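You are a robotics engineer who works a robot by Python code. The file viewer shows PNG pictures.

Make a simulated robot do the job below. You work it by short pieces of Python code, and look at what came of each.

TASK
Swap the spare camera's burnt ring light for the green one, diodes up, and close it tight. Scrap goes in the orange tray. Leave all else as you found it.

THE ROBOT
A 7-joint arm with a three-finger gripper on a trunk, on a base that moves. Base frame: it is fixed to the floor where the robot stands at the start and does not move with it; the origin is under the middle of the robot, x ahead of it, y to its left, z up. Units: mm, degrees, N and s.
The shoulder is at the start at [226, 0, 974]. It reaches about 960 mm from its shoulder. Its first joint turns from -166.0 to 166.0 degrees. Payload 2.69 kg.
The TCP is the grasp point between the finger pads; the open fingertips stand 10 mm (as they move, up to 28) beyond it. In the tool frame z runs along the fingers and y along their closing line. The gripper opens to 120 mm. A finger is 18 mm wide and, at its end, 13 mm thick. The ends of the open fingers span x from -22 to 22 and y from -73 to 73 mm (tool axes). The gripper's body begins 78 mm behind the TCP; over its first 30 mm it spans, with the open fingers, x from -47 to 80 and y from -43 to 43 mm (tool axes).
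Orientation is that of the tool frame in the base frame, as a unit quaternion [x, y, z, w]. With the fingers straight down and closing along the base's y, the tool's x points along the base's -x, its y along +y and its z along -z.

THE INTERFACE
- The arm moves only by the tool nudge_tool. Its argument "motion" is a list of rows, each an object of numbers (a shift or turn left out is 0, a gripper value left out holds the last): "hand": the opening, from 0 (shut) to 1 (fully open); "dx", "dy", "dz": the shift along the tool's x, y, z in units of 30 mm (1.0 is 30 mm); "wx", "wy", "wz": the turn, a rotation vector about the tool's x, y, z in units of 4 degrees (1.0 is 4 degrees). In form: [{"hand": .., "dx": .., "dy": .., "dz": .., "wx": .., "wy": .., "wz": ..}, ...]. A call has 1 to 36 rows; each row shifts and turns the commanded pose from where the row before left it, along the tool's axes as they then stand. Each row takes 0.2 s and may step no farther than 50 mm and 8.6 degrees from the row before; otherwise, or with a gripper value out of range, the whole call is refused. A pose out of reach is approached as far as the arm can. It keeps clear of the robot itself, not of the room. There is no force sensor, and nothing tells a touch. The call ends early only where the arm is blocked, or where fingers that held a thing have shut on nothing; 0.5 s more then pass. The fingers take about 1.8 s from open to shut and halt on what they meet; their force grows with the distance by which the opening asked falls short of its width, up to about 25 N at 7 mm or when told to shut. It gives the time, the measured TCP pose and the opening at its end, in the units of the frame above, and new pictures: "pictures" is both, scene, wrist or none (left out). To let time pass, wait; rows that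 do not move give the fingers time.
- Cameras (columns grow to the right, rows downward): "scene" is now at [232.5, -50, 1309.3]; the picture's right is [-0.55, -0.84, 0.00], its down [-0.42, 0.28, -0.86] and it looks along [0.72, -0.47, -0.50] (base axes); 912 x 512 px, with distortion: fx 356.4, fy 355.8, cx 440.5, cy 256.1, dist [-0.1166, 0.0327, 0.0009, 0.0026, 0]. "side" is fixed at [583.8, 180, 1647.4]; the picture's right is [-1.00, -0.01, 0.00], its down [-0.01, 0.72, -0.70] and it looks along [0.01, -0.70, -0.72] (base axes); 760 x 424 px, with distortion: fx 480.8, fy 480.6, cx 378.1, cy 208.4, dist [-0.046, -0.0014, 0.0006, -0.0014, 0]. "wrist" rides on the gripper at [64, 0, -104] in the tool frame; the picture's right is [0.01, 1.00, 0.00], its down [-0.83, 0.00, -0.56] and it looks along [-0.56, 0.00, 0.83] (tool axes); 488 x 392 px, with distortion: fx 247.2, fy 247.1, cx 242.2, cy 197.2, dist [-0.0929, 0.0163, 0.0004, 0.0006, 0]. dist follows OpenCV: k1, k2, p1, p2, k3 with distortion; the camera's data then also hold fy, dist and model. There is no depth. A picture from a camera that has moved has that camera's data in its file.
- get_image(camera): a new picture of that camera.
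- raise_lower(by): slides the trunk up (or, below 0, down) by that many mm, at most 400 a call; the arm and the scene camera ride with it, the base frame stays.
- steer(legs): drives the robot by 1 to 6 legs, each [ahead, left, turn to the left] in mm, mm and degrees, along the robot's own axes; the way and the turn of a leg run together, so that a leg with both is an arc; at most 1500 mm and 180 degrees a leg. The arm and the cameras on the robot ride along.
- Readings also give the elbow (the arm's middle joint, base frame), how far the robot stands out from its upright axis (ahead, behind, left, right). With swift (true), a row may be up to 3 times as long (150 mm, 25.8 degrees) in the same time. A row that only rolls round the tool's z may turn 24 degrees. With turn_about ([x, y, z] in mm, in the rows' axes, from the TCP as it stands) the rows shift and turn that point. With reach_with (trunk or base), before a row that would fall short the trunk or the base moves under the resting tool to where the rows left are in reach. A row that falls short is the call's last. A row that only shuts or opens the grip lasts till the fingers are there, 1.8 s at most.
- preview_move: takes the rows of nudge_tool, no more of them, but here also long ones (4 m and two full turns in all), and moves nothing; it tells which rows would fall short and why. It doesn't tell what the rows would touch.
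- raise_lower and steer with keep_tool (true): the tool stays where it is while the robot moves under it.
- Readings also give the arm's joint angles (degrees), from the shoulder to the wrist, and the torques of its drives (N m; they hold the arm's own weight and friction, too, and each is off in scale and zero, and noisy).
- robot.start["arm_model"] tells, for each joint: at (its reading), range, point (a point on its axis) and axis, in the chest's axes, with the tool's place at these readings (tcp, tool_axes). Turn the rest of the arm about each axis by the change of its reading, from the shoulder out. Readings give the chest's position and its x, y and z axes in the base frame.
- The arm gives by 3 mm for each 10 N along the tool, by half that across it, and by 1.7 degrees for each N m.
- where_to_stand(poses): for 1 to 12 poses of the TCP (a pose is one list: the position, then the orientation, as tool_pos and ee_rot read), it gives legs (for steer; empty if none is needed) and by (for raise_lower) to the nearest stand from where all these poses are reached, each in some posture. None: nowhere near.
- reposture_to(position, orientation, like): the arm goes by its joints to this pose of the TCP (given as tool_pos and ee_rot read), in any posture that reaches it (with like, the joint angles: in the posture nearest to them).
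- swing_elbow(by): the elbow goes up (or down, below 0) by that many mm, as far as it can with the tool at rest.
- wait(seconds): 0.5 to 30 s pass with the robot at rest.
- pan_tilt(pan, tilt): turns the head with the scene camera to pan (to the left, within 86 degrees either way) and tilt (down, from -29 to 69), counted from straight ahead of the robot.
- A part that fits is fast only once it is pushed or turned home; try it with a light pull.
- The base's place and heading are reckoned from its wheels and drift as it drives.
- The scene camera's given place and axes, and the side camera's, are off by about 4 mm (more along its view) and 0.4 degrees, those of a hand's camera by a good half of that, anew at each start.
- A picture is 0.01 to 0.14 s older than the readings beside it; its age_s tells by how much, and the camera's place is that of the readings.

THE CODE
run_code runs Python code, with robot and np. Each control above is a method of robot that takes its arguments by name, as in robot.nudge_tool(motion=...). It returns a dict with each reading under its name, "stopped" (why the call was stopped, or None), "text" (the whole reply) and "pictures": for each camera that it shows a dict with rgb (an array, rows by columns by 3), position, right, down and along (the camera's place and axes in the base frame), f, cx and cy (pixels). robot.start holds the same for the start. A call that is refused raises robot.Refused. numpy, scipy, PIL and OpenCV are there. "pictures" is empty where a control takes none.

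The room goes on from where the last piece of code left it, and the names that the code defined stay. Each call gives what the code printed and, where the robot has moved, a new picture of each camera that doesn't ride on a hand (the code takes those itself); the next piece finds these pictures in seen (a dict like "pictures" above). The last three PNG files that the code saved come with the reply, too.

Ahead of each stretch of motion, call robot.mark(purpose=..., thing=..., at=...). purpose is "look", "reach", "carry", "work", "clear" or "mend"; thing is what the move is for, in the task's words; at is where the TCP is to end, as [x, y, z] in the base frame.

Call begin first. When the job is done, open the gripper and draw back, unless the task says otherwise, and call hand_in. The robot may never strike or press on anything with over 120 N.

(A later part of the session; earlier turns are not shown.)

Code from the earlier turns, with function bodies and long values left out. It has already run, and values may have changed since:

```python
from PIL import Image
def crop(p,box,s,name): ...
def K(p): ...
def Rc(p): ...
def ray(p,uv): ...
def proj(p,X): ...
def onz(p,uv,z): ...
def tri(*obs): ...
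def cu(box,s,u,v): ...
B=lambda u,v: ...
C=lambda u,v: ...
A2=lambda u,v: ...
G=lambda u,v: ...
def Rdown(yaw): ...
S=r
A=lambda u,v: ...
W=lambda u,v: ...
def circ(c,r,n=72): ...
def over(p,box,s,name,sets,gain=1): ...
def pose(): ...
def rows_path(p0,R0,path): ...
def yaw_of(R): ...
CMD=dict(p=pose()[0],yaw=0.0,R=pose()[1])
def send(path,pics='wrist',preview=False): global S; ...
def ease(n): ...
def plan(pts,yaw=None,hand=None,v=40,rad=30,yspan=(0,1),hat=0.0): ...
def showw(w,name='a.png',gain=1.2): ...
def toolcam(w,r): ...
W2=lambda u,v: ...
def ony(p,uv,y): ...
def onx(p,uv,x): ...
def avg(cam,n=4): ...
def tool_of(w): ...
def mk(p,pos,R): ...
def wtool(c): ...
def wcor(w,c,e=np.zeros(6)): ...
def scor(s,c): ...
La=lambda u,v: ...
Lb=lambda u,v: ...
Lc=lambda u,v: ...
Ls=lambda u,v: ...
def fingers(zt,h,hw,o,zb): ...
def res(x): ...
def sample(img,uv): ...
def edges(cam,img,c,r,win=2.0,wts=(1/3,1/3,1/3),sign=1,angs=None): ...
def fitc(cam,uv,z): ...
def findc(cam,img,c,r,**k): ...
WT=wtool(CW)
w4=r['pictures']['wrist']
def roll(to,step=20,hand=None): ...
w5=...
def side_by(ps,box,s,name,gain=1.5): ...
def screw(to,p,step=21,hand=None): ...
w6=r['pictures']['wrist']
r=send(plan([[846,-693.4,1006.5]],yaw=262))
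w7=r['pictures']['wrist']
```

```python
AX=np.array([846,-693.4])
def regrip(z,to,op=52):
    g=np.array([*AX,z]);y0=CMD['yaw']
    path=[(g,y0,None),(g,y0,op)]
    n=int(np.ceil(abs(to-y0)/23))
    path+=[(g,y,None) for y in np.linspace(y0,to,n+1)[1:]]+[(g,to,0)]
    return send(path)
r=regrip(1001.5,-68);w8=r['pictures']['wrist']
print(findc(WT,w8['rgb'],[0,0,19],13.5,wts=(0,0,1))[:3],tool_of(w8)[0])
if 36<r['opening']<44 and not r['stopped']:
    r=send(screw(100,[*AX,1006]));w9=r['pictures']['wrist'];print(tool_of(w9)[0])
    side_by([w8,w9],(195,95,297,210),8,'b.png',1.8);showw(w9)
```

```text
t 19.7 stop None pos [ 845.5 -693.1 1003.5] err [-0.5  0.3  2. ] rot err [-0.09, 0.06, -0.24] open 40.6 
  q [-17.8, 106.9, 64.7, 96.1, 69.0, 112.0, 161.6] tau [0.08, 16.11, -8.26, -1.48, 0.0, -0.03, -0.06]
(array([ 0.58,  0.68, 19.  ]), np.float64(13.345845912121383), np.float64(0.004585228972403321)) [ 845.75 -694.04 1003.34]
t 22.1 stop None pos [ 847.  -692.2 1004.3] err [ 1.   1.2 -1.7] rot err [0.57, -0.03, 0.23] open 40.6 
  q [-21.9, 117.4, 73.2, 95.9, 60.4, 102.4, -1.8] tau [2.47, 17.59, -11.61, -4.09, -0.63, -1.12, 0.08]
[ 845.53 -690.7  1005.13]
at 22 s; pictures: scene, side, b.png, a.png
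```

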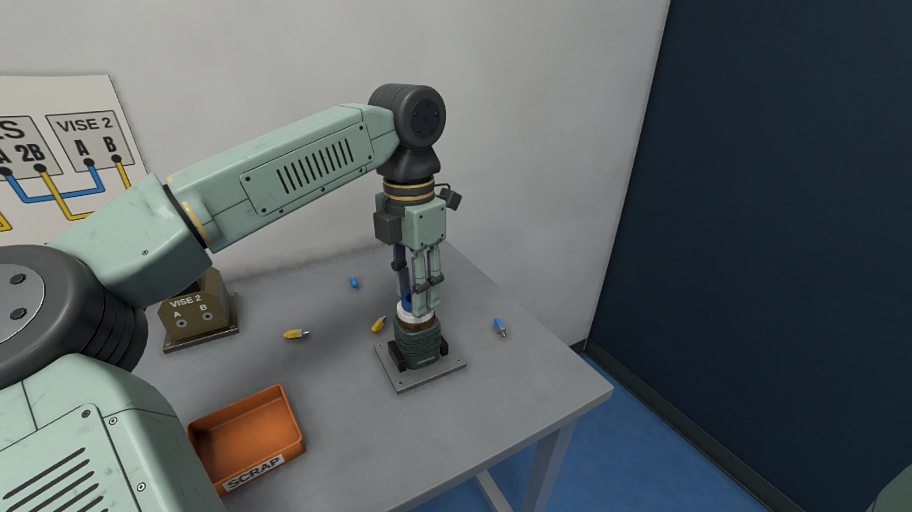

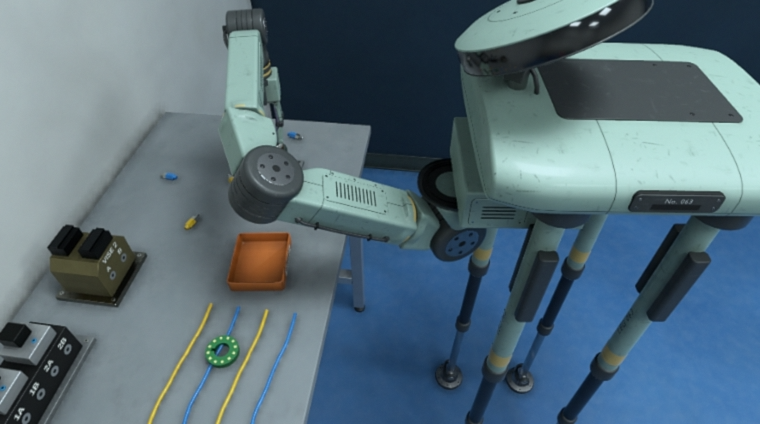

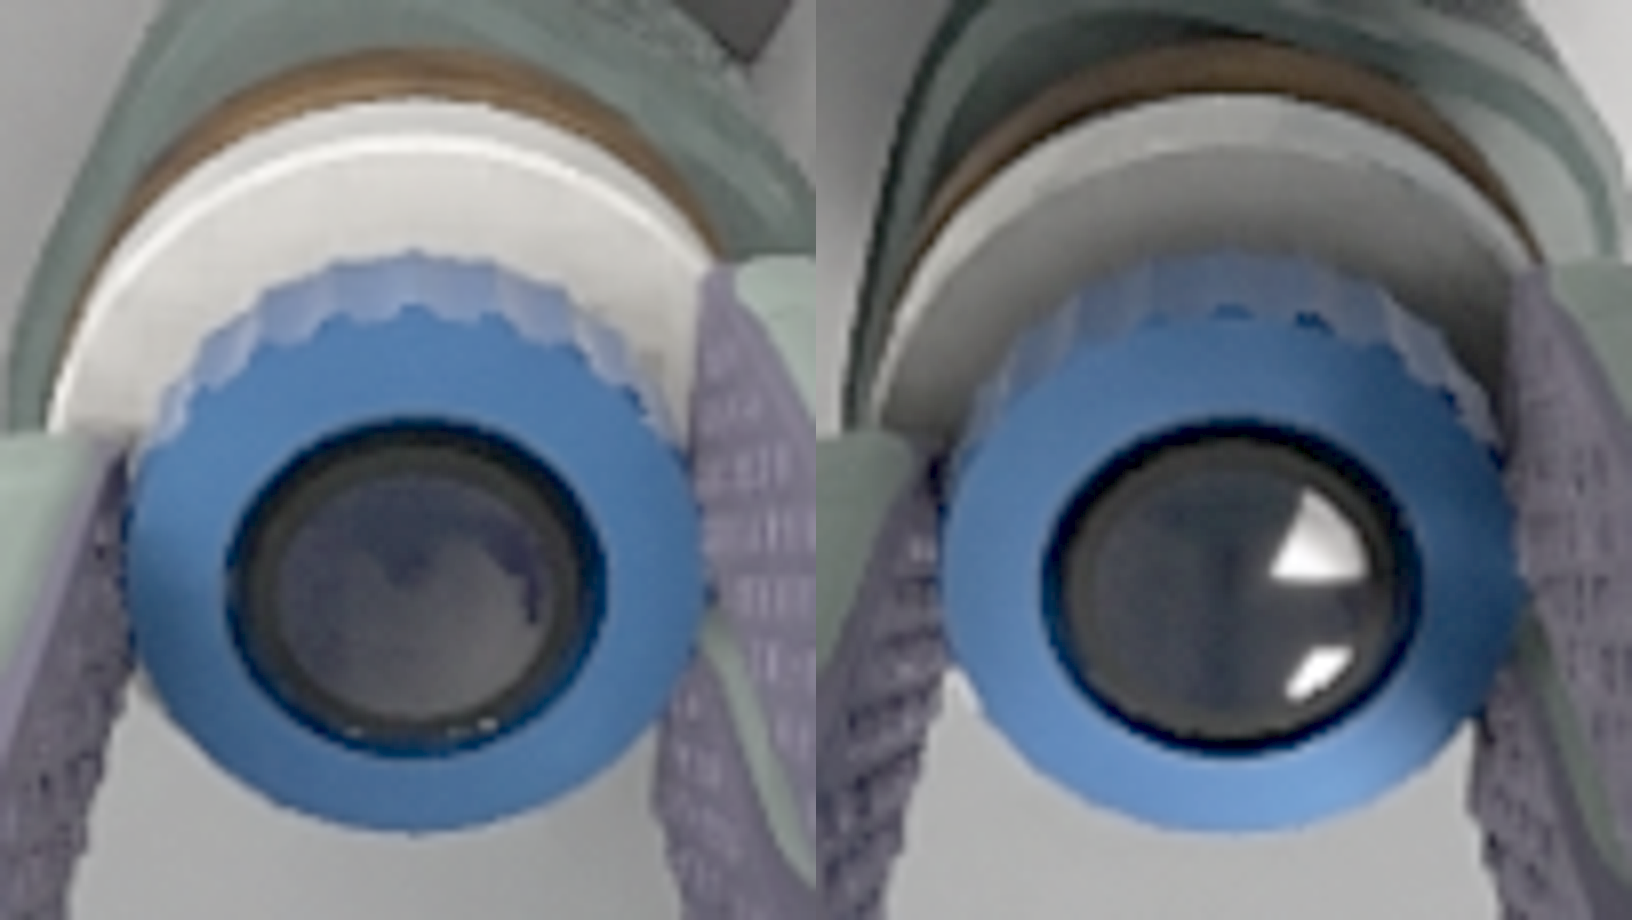

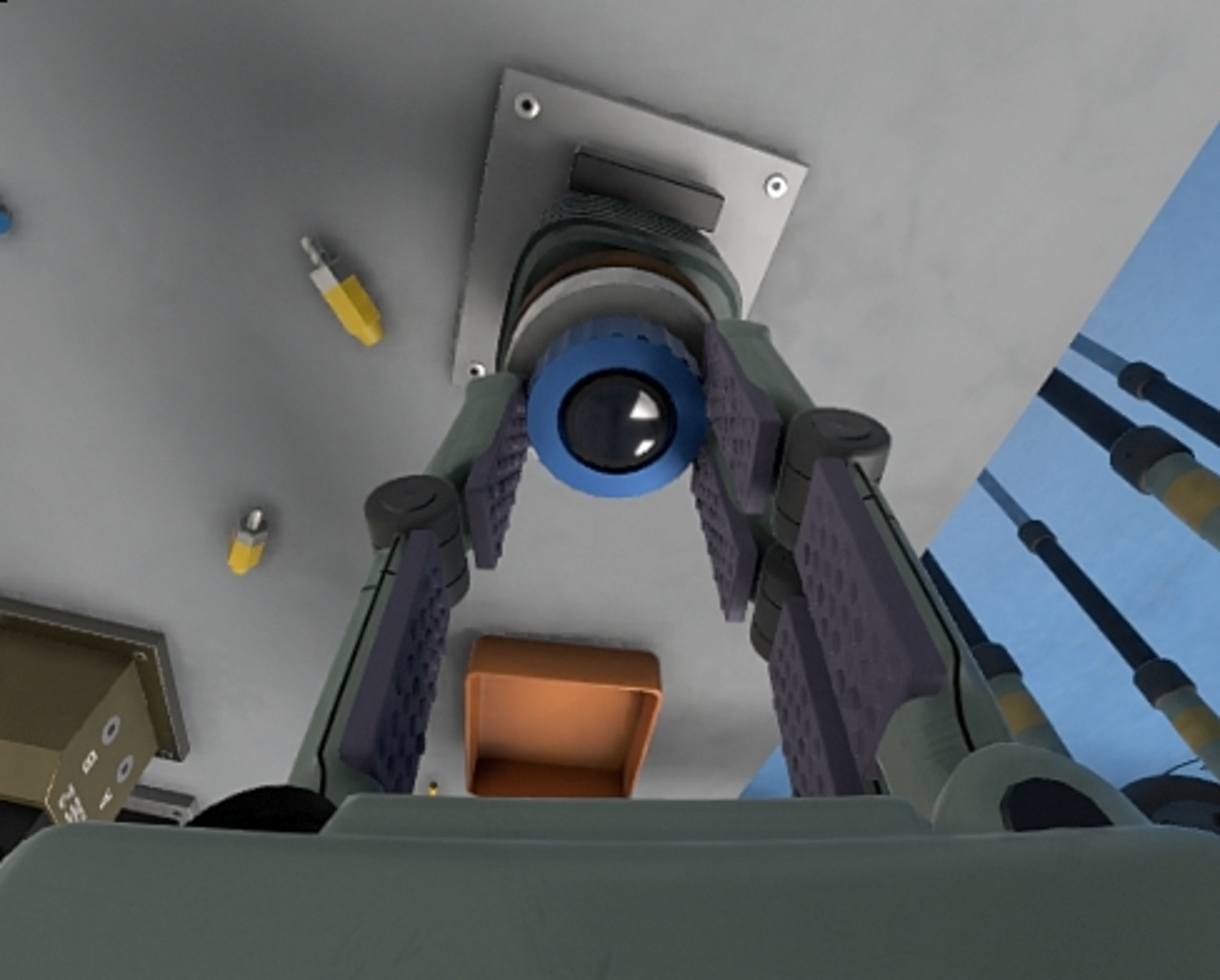

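```python
r=send(screw(260,[*AX,1009]));w10=r['pictures']['wrist'];print(tool_of(w10)[0])
print(findc(WT,w10['rgb'],[0,0,19],13.5,wts=(0,0,1))[:3])
side_by([w8,w10],(195,95,297,210),8,'b.png',1.8);over(avg('scene'),(360,250,470,350),10,'c.png',[],1.3)
```

```text
t 24.2 stop None pos [ 845.  -693.6 1005.3] err [-1.  -0.2 -3.7] rot err [0.01, 0.16, -0.14] open 40.0 
  q [-22.6, 119.3, 74.5, 95.9, 58.5, 100.5, -160.5] tau [-0.2, 18.39, -12.35, -6.89, 0.86, -0.63, 0.0]
[ 844.47 -694.99 1006.78]
(array([ 0.91,  0.7 , 19.  ]), np.float64(13.327306264870236), np.float64(0.09661052053925445))
at 24 s; pictures: scene, side, b.png, c.png
```

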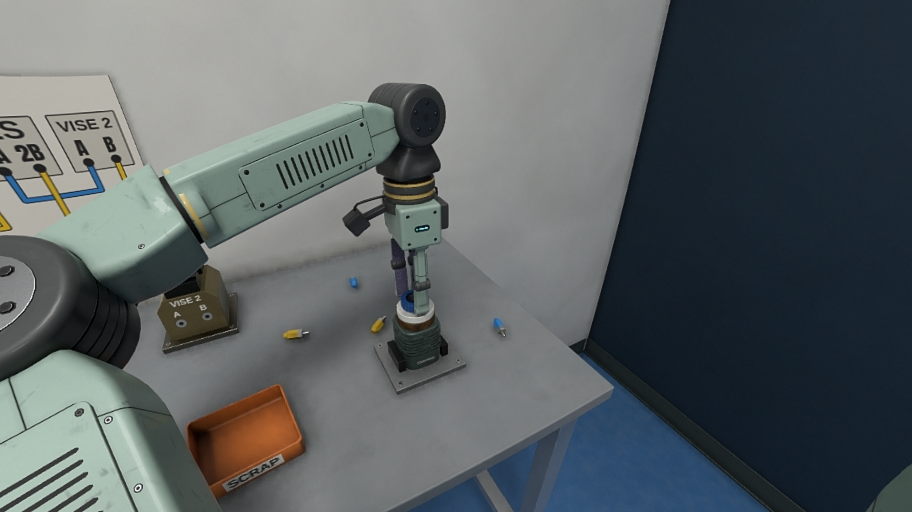

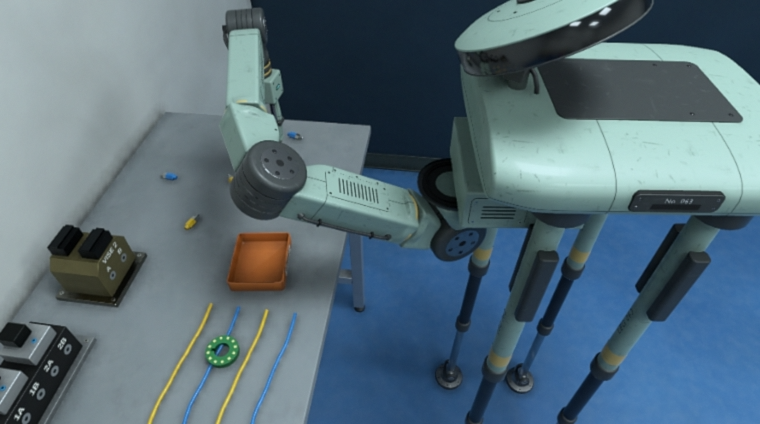

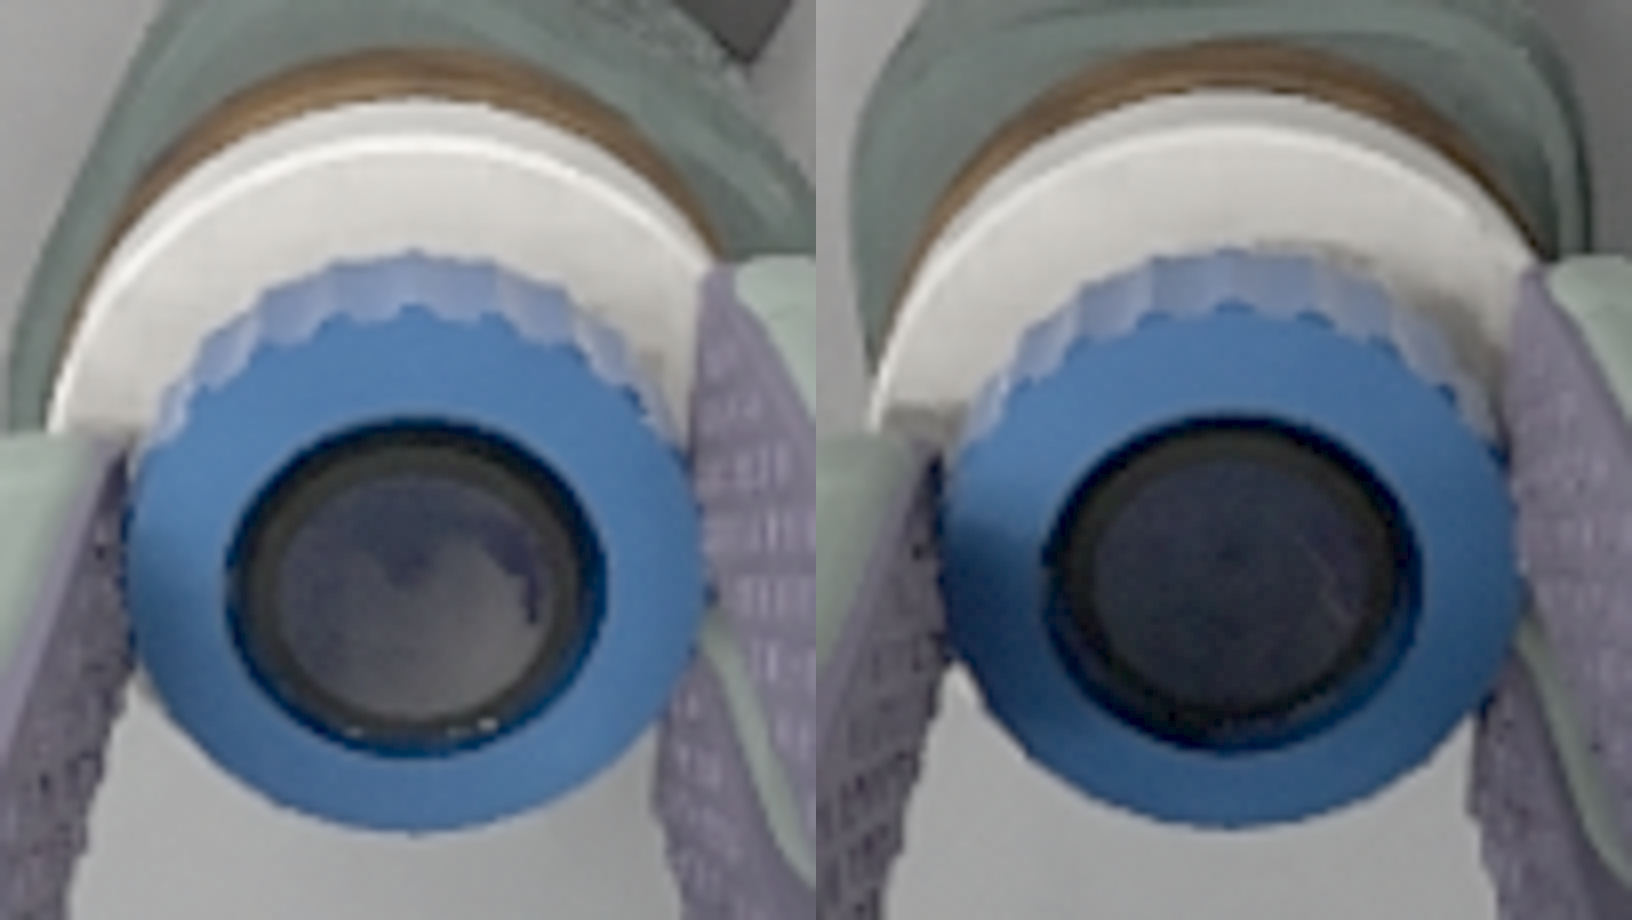

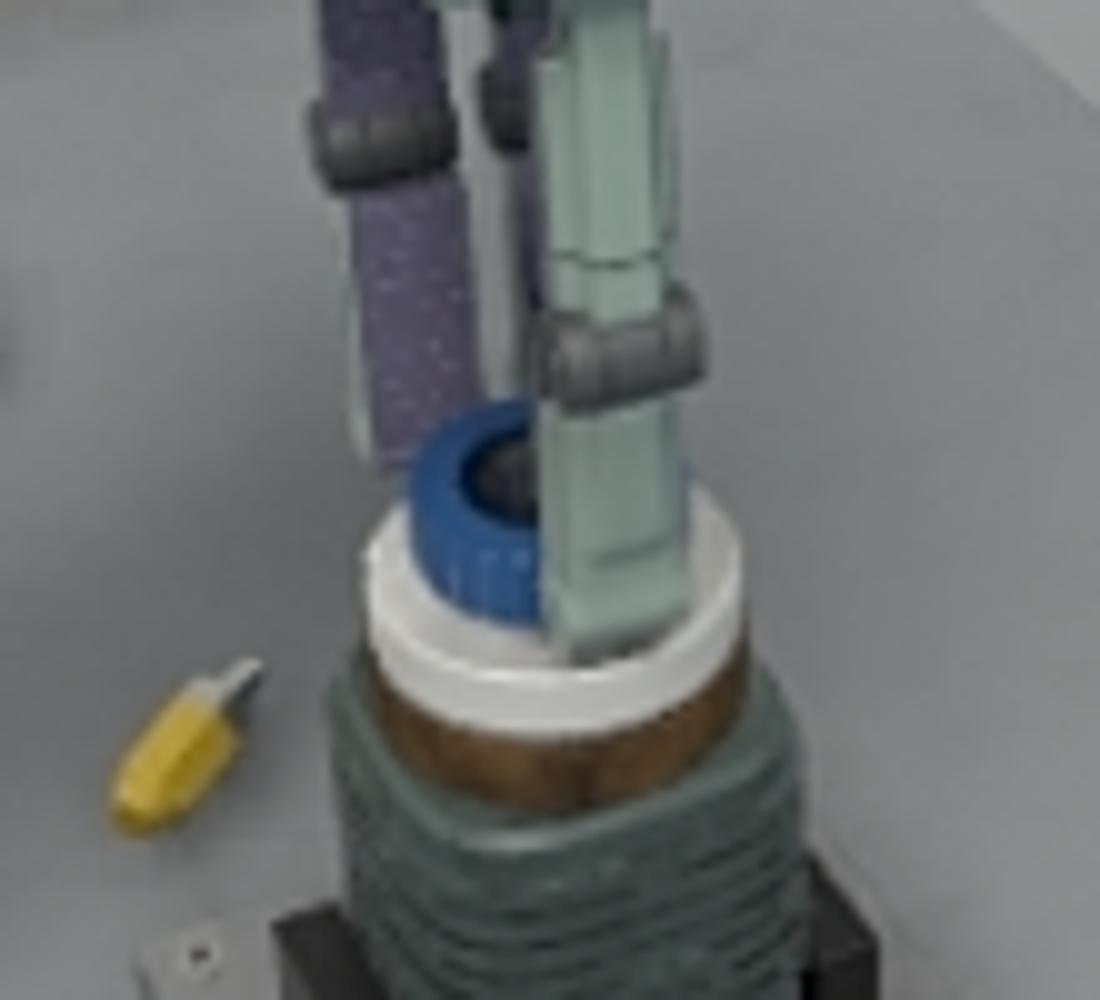

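```python
r=regrip(1001.5,-70);w11=r['pictures']['wrist']
print(findc(WT,w11['rgb'],[0,0,19],13.5,wts=(0,0,1))[:3],tool_of(w11)[0])
if 36<r['opening']<44 and not r['stopped']:
    z0=(r['tool_pos'][2]+tool_of(w11)[0][2])/2
    r=send(screw(120,[*AX,z0+5.5]));w12=r['pictures']['wrist'];print(tool_of(w12)[0])
    side_by([w11,w12],(195,95,297,210),8,'b.png',1.8);over(avg('scene'),(360,250,470,350),10,'c.png',[],1.3)
```

```text
t 28.8 stop None pos [ 845.  -693.5 1001.7] err [-1.  -0.1  0.2] rot err [0.07, 0.09, -0.3] open 41.2 
  q [-18.2, 107.5, 65.6, 96.4, 68.4, 110.9, 164.0] tau [1.1, 17.82, -9.75, -2.18, -0.01, -0.62, 0.01]
(array([-0.82,  0.16, 19.  ]), np.float64(13.731250525132044), np.float64(0.004399657027096993)) [ 846.1  -694.61 1002.34]
t 31.4 stop None pos [ 846.4 -693.  1004.5] err [ 0.4   0.4  -3.02] rot err [0.47, 0.13, -0.0] open 40.3 
  q [-21.6, 117.1, 73.1, 95.6, 60.7, 102.8, -21.6] tau [1.5, 20.5, -15.55, -6.49, 0.28, -1.55, 0.0]
[ 845.27 -692.72 1003.15]
at 31 s; pictures: scene, side, b.png, c.png
```

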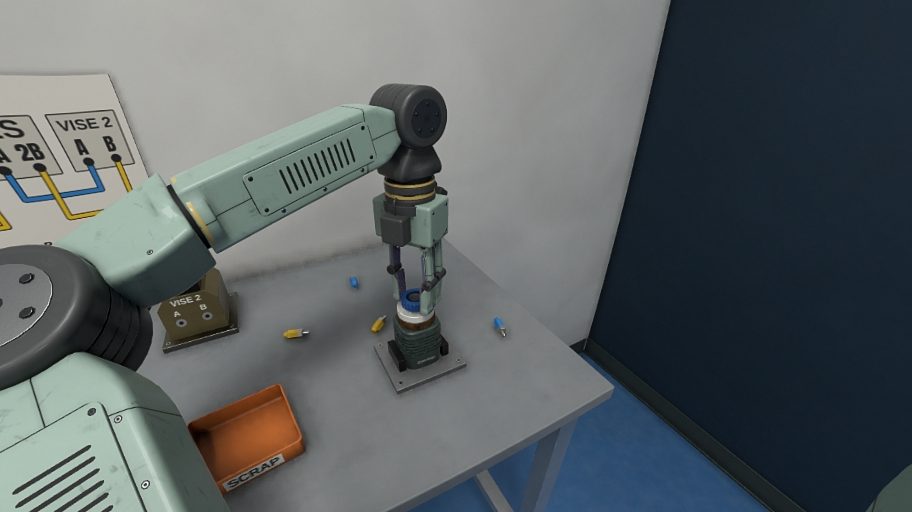

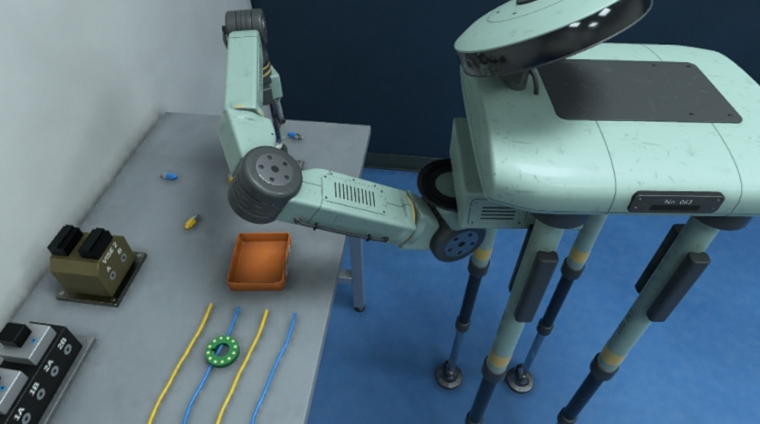

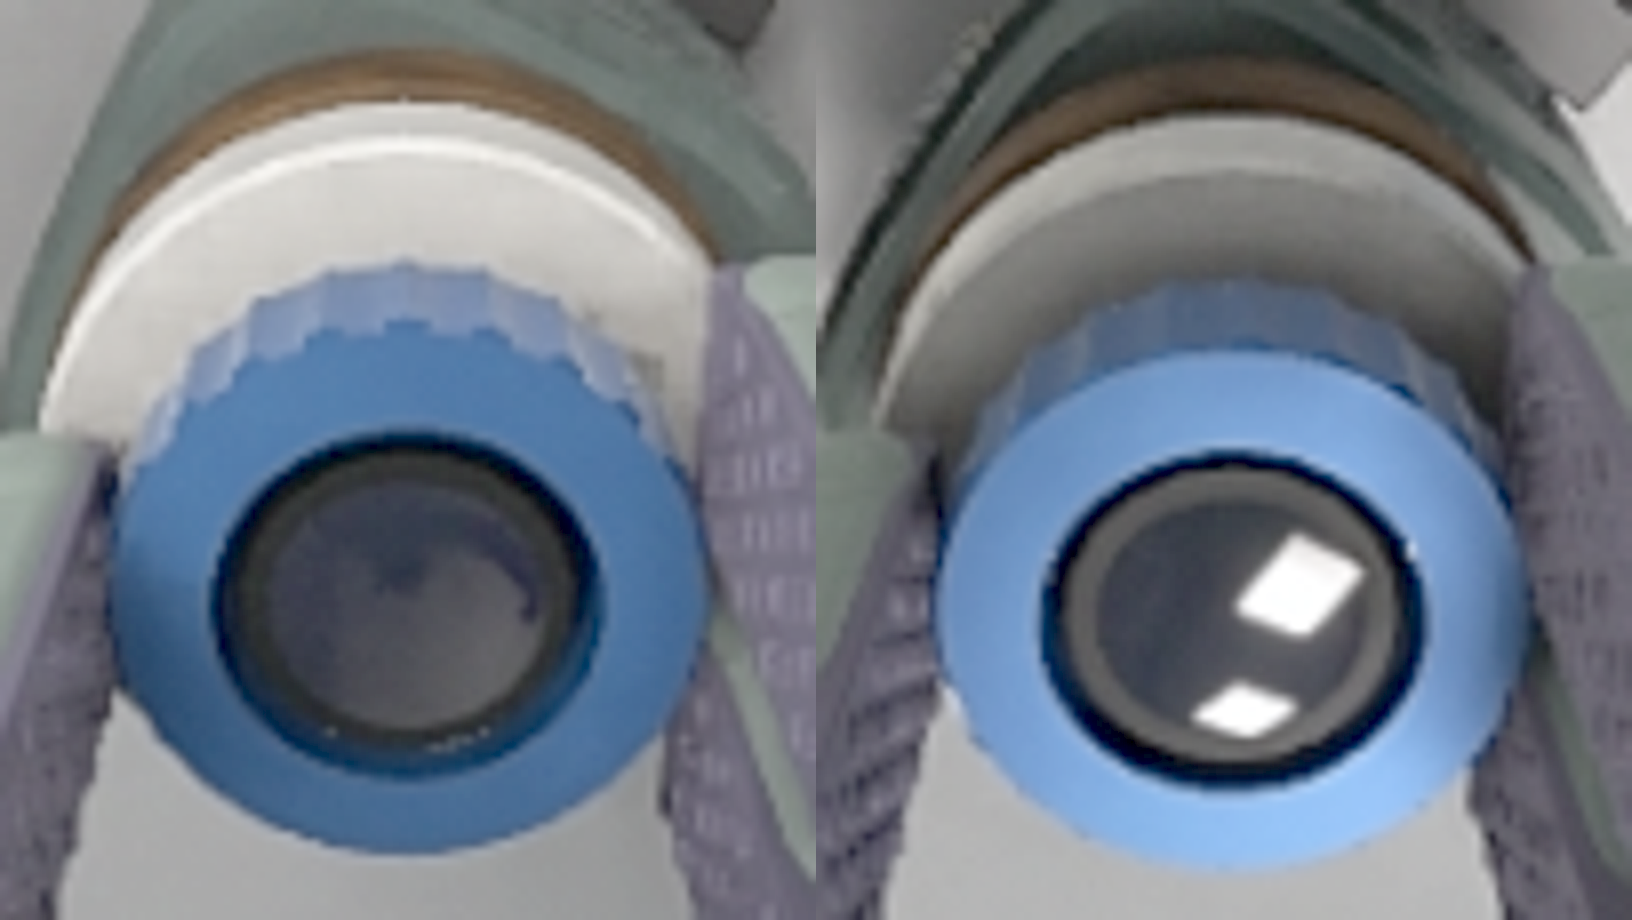

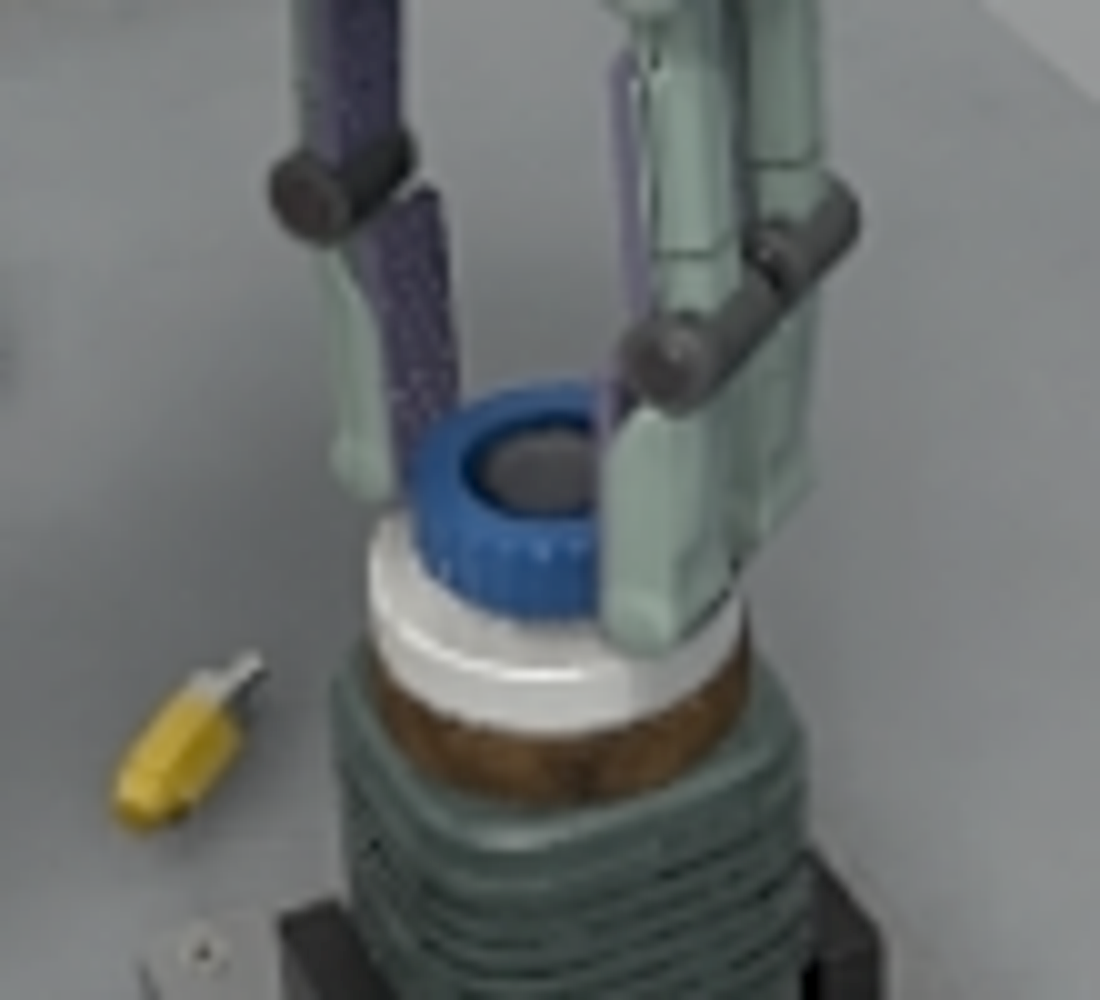

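```python
r=send(screw(260,[*AX,1008.3]));w13=r['pictures']['wrist'];print(tool_of(w13)[0])
print(findc(WT,w13['rgb'],[-1.5,0,19],13.5,wts=(0,0,1))[:3])
side_by([w11,w13],(195,95,297,210),8,'b.png',1.8);over(avg('scene'),(360,250,470,350),10,'c.png',[],1.3)
```

```text
t 33.3 stop None pos [ 846.2 -691.7 1004.1] err [ 0.2  1.7 -4.2] rot err [0.34, 0.13, 0.18] open 40.2 
  q [-22.6, 119.4, 74.7, 96.0, 58.6, 100.7, -160.7] tau [1.6, 19.74, -14.02, -6.74, 0.34, -1.68, 0.03]
[ 845.49 -692.41 1004.51]
(array([-1.95,  0.82, 19.  ]), np.float64(13.61704407610335), np.float64(0.0064724038639196735))
at 33 s; pictures: scene, side, b.png, c.png
```

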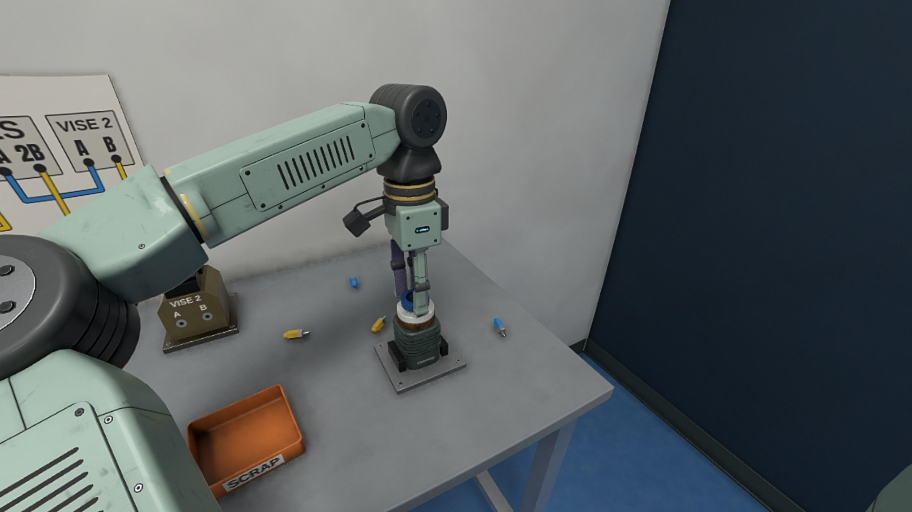

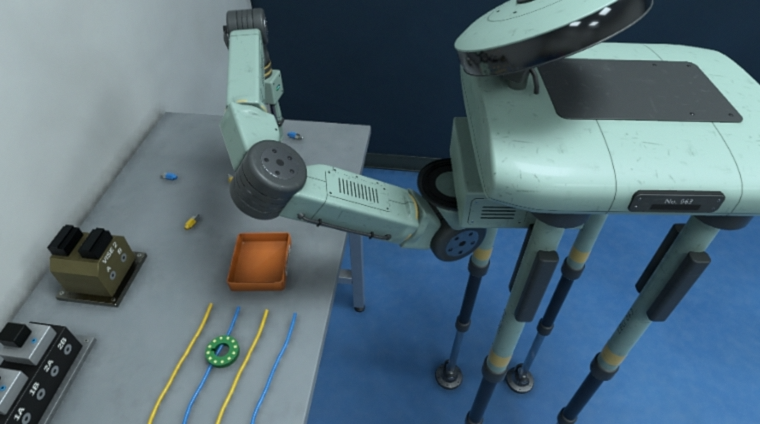

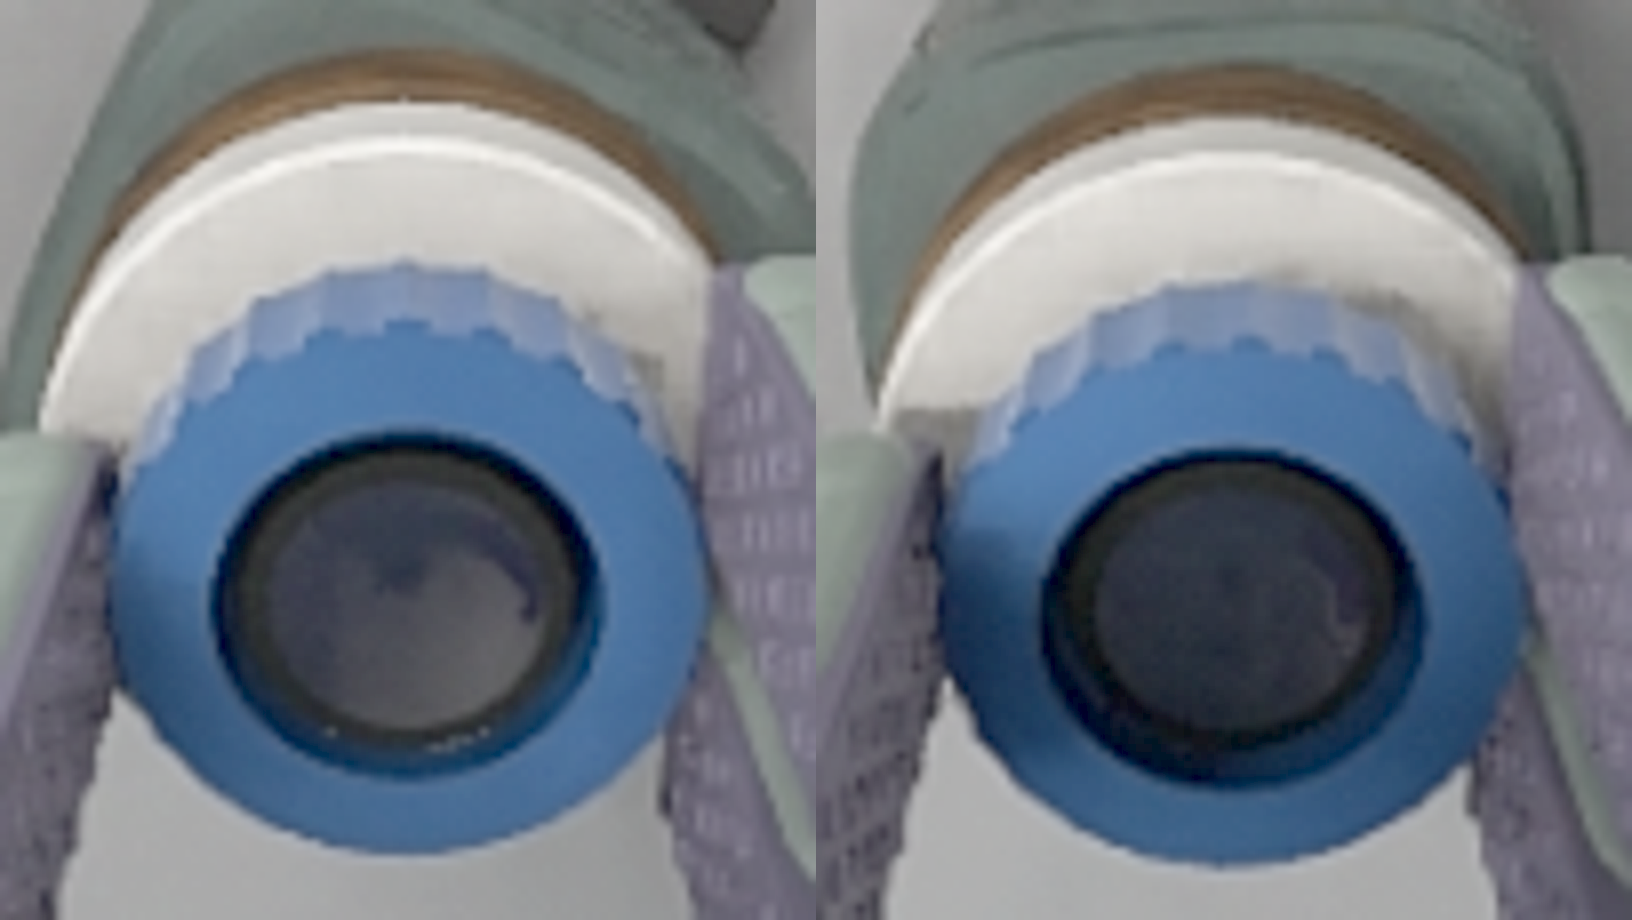

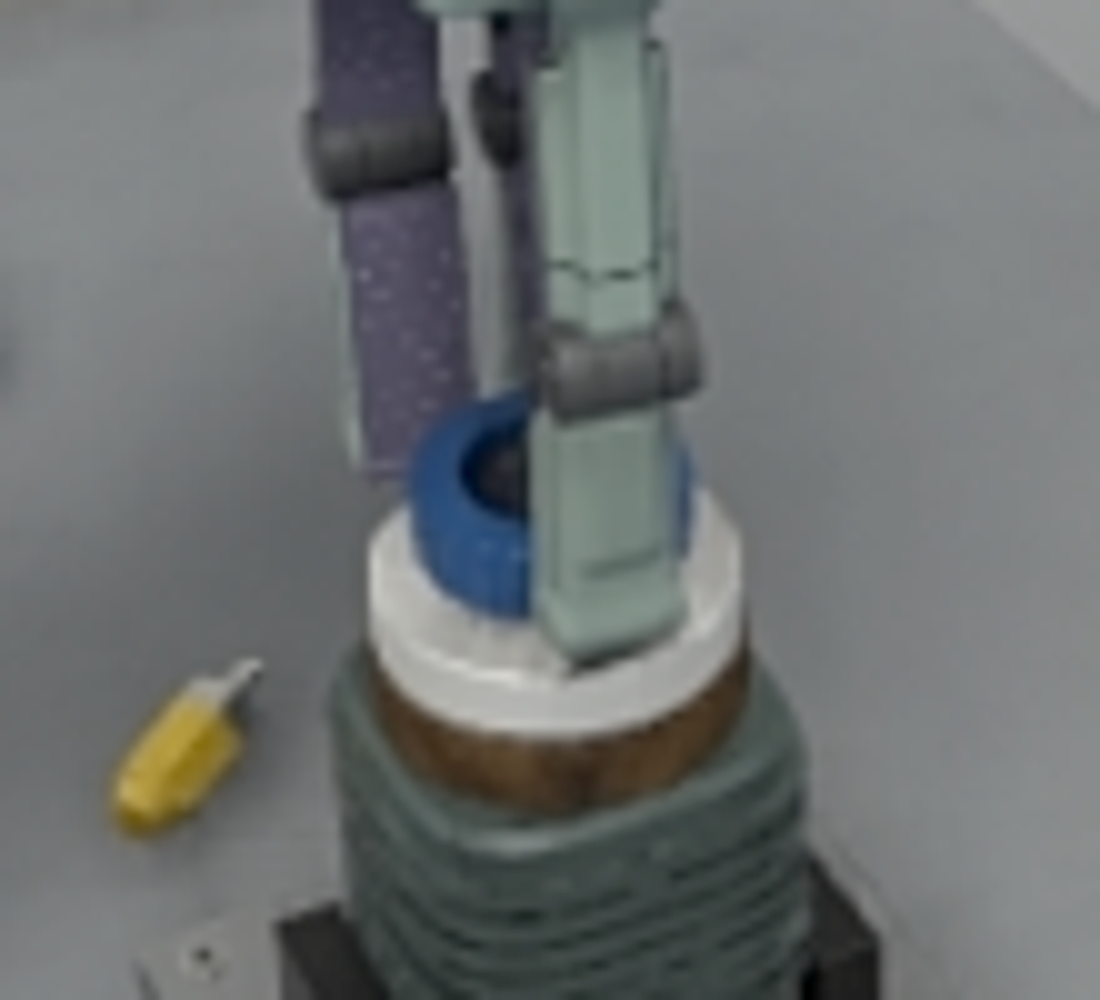

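```python
def zmeas(r): return (r['tool_pos'][2]+tool_of(r['pictures']['wrist'])[0][2])/2
r=regrip(1003,-70);w14=r['pictures']['wrist']
print(findc(WT,w14['rgb'],[0,0,19],13.5,wts=(0,0,1))[:3],tool_of(w14)[0])
if 36<r['opening']<44 and not r['stopped']:
    z0=zmeas(r)
    r=send(screw(260,[*AX,z0+5.8]));w15=r['pictures']['wrist'];print(tool_of(w15)[0],zmeas(r)-z0)
    print(findc(WT,w15['rgb'],[-1,0,19],13.5,wts=(0,0,1))[:3])
    side_by([w14,w15],(195,95,297,210),8,'b.png',1.8);over(avg('scene'),(360,250,470,350),10,'c.png',[],1.3)
```

```text
t 38.0 stop None pos [ 845.8 -692.  1003.5] err [-0.2  1.4  0.5] rot err [-0.09, 0.07, -0.05] open 39.4 
  q [-17.5, 106.5, 64.4, 96.0, 69.3, 112.5, 163.3] tau [1.31, 17.84, -9.92, -1.67, -0.33, -0.45, 0.04]
(array([-1.08, -0.01, 19.  ]), np.float64(13.668877255683945), np.float64(0.009892928779243526)) [ 846.53 -694.99 1003.34]
t 41.9 stop None pos [ 845.  -693.1 1010.2] err [-1.    0.3   0.98] rot err [-0.24, 0.1, 0.02] open 39.4 
  q [-23.0, 121.0, 75.5, 95.5, 57.2, 99.4, -159.6] tau [-0.11, 15.64, -9.22, -4.65, -0.04, -0.09, 0.04]
[ 845.35 -694.12 1008.94] 6.152989513728926
(array([-1.03, -0.03, 19.  ]), np.float64(13.662920393331156), np.float64(0.0029116457668401097))
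at 42 s; pictures: scene, side, b.png, c.png
```

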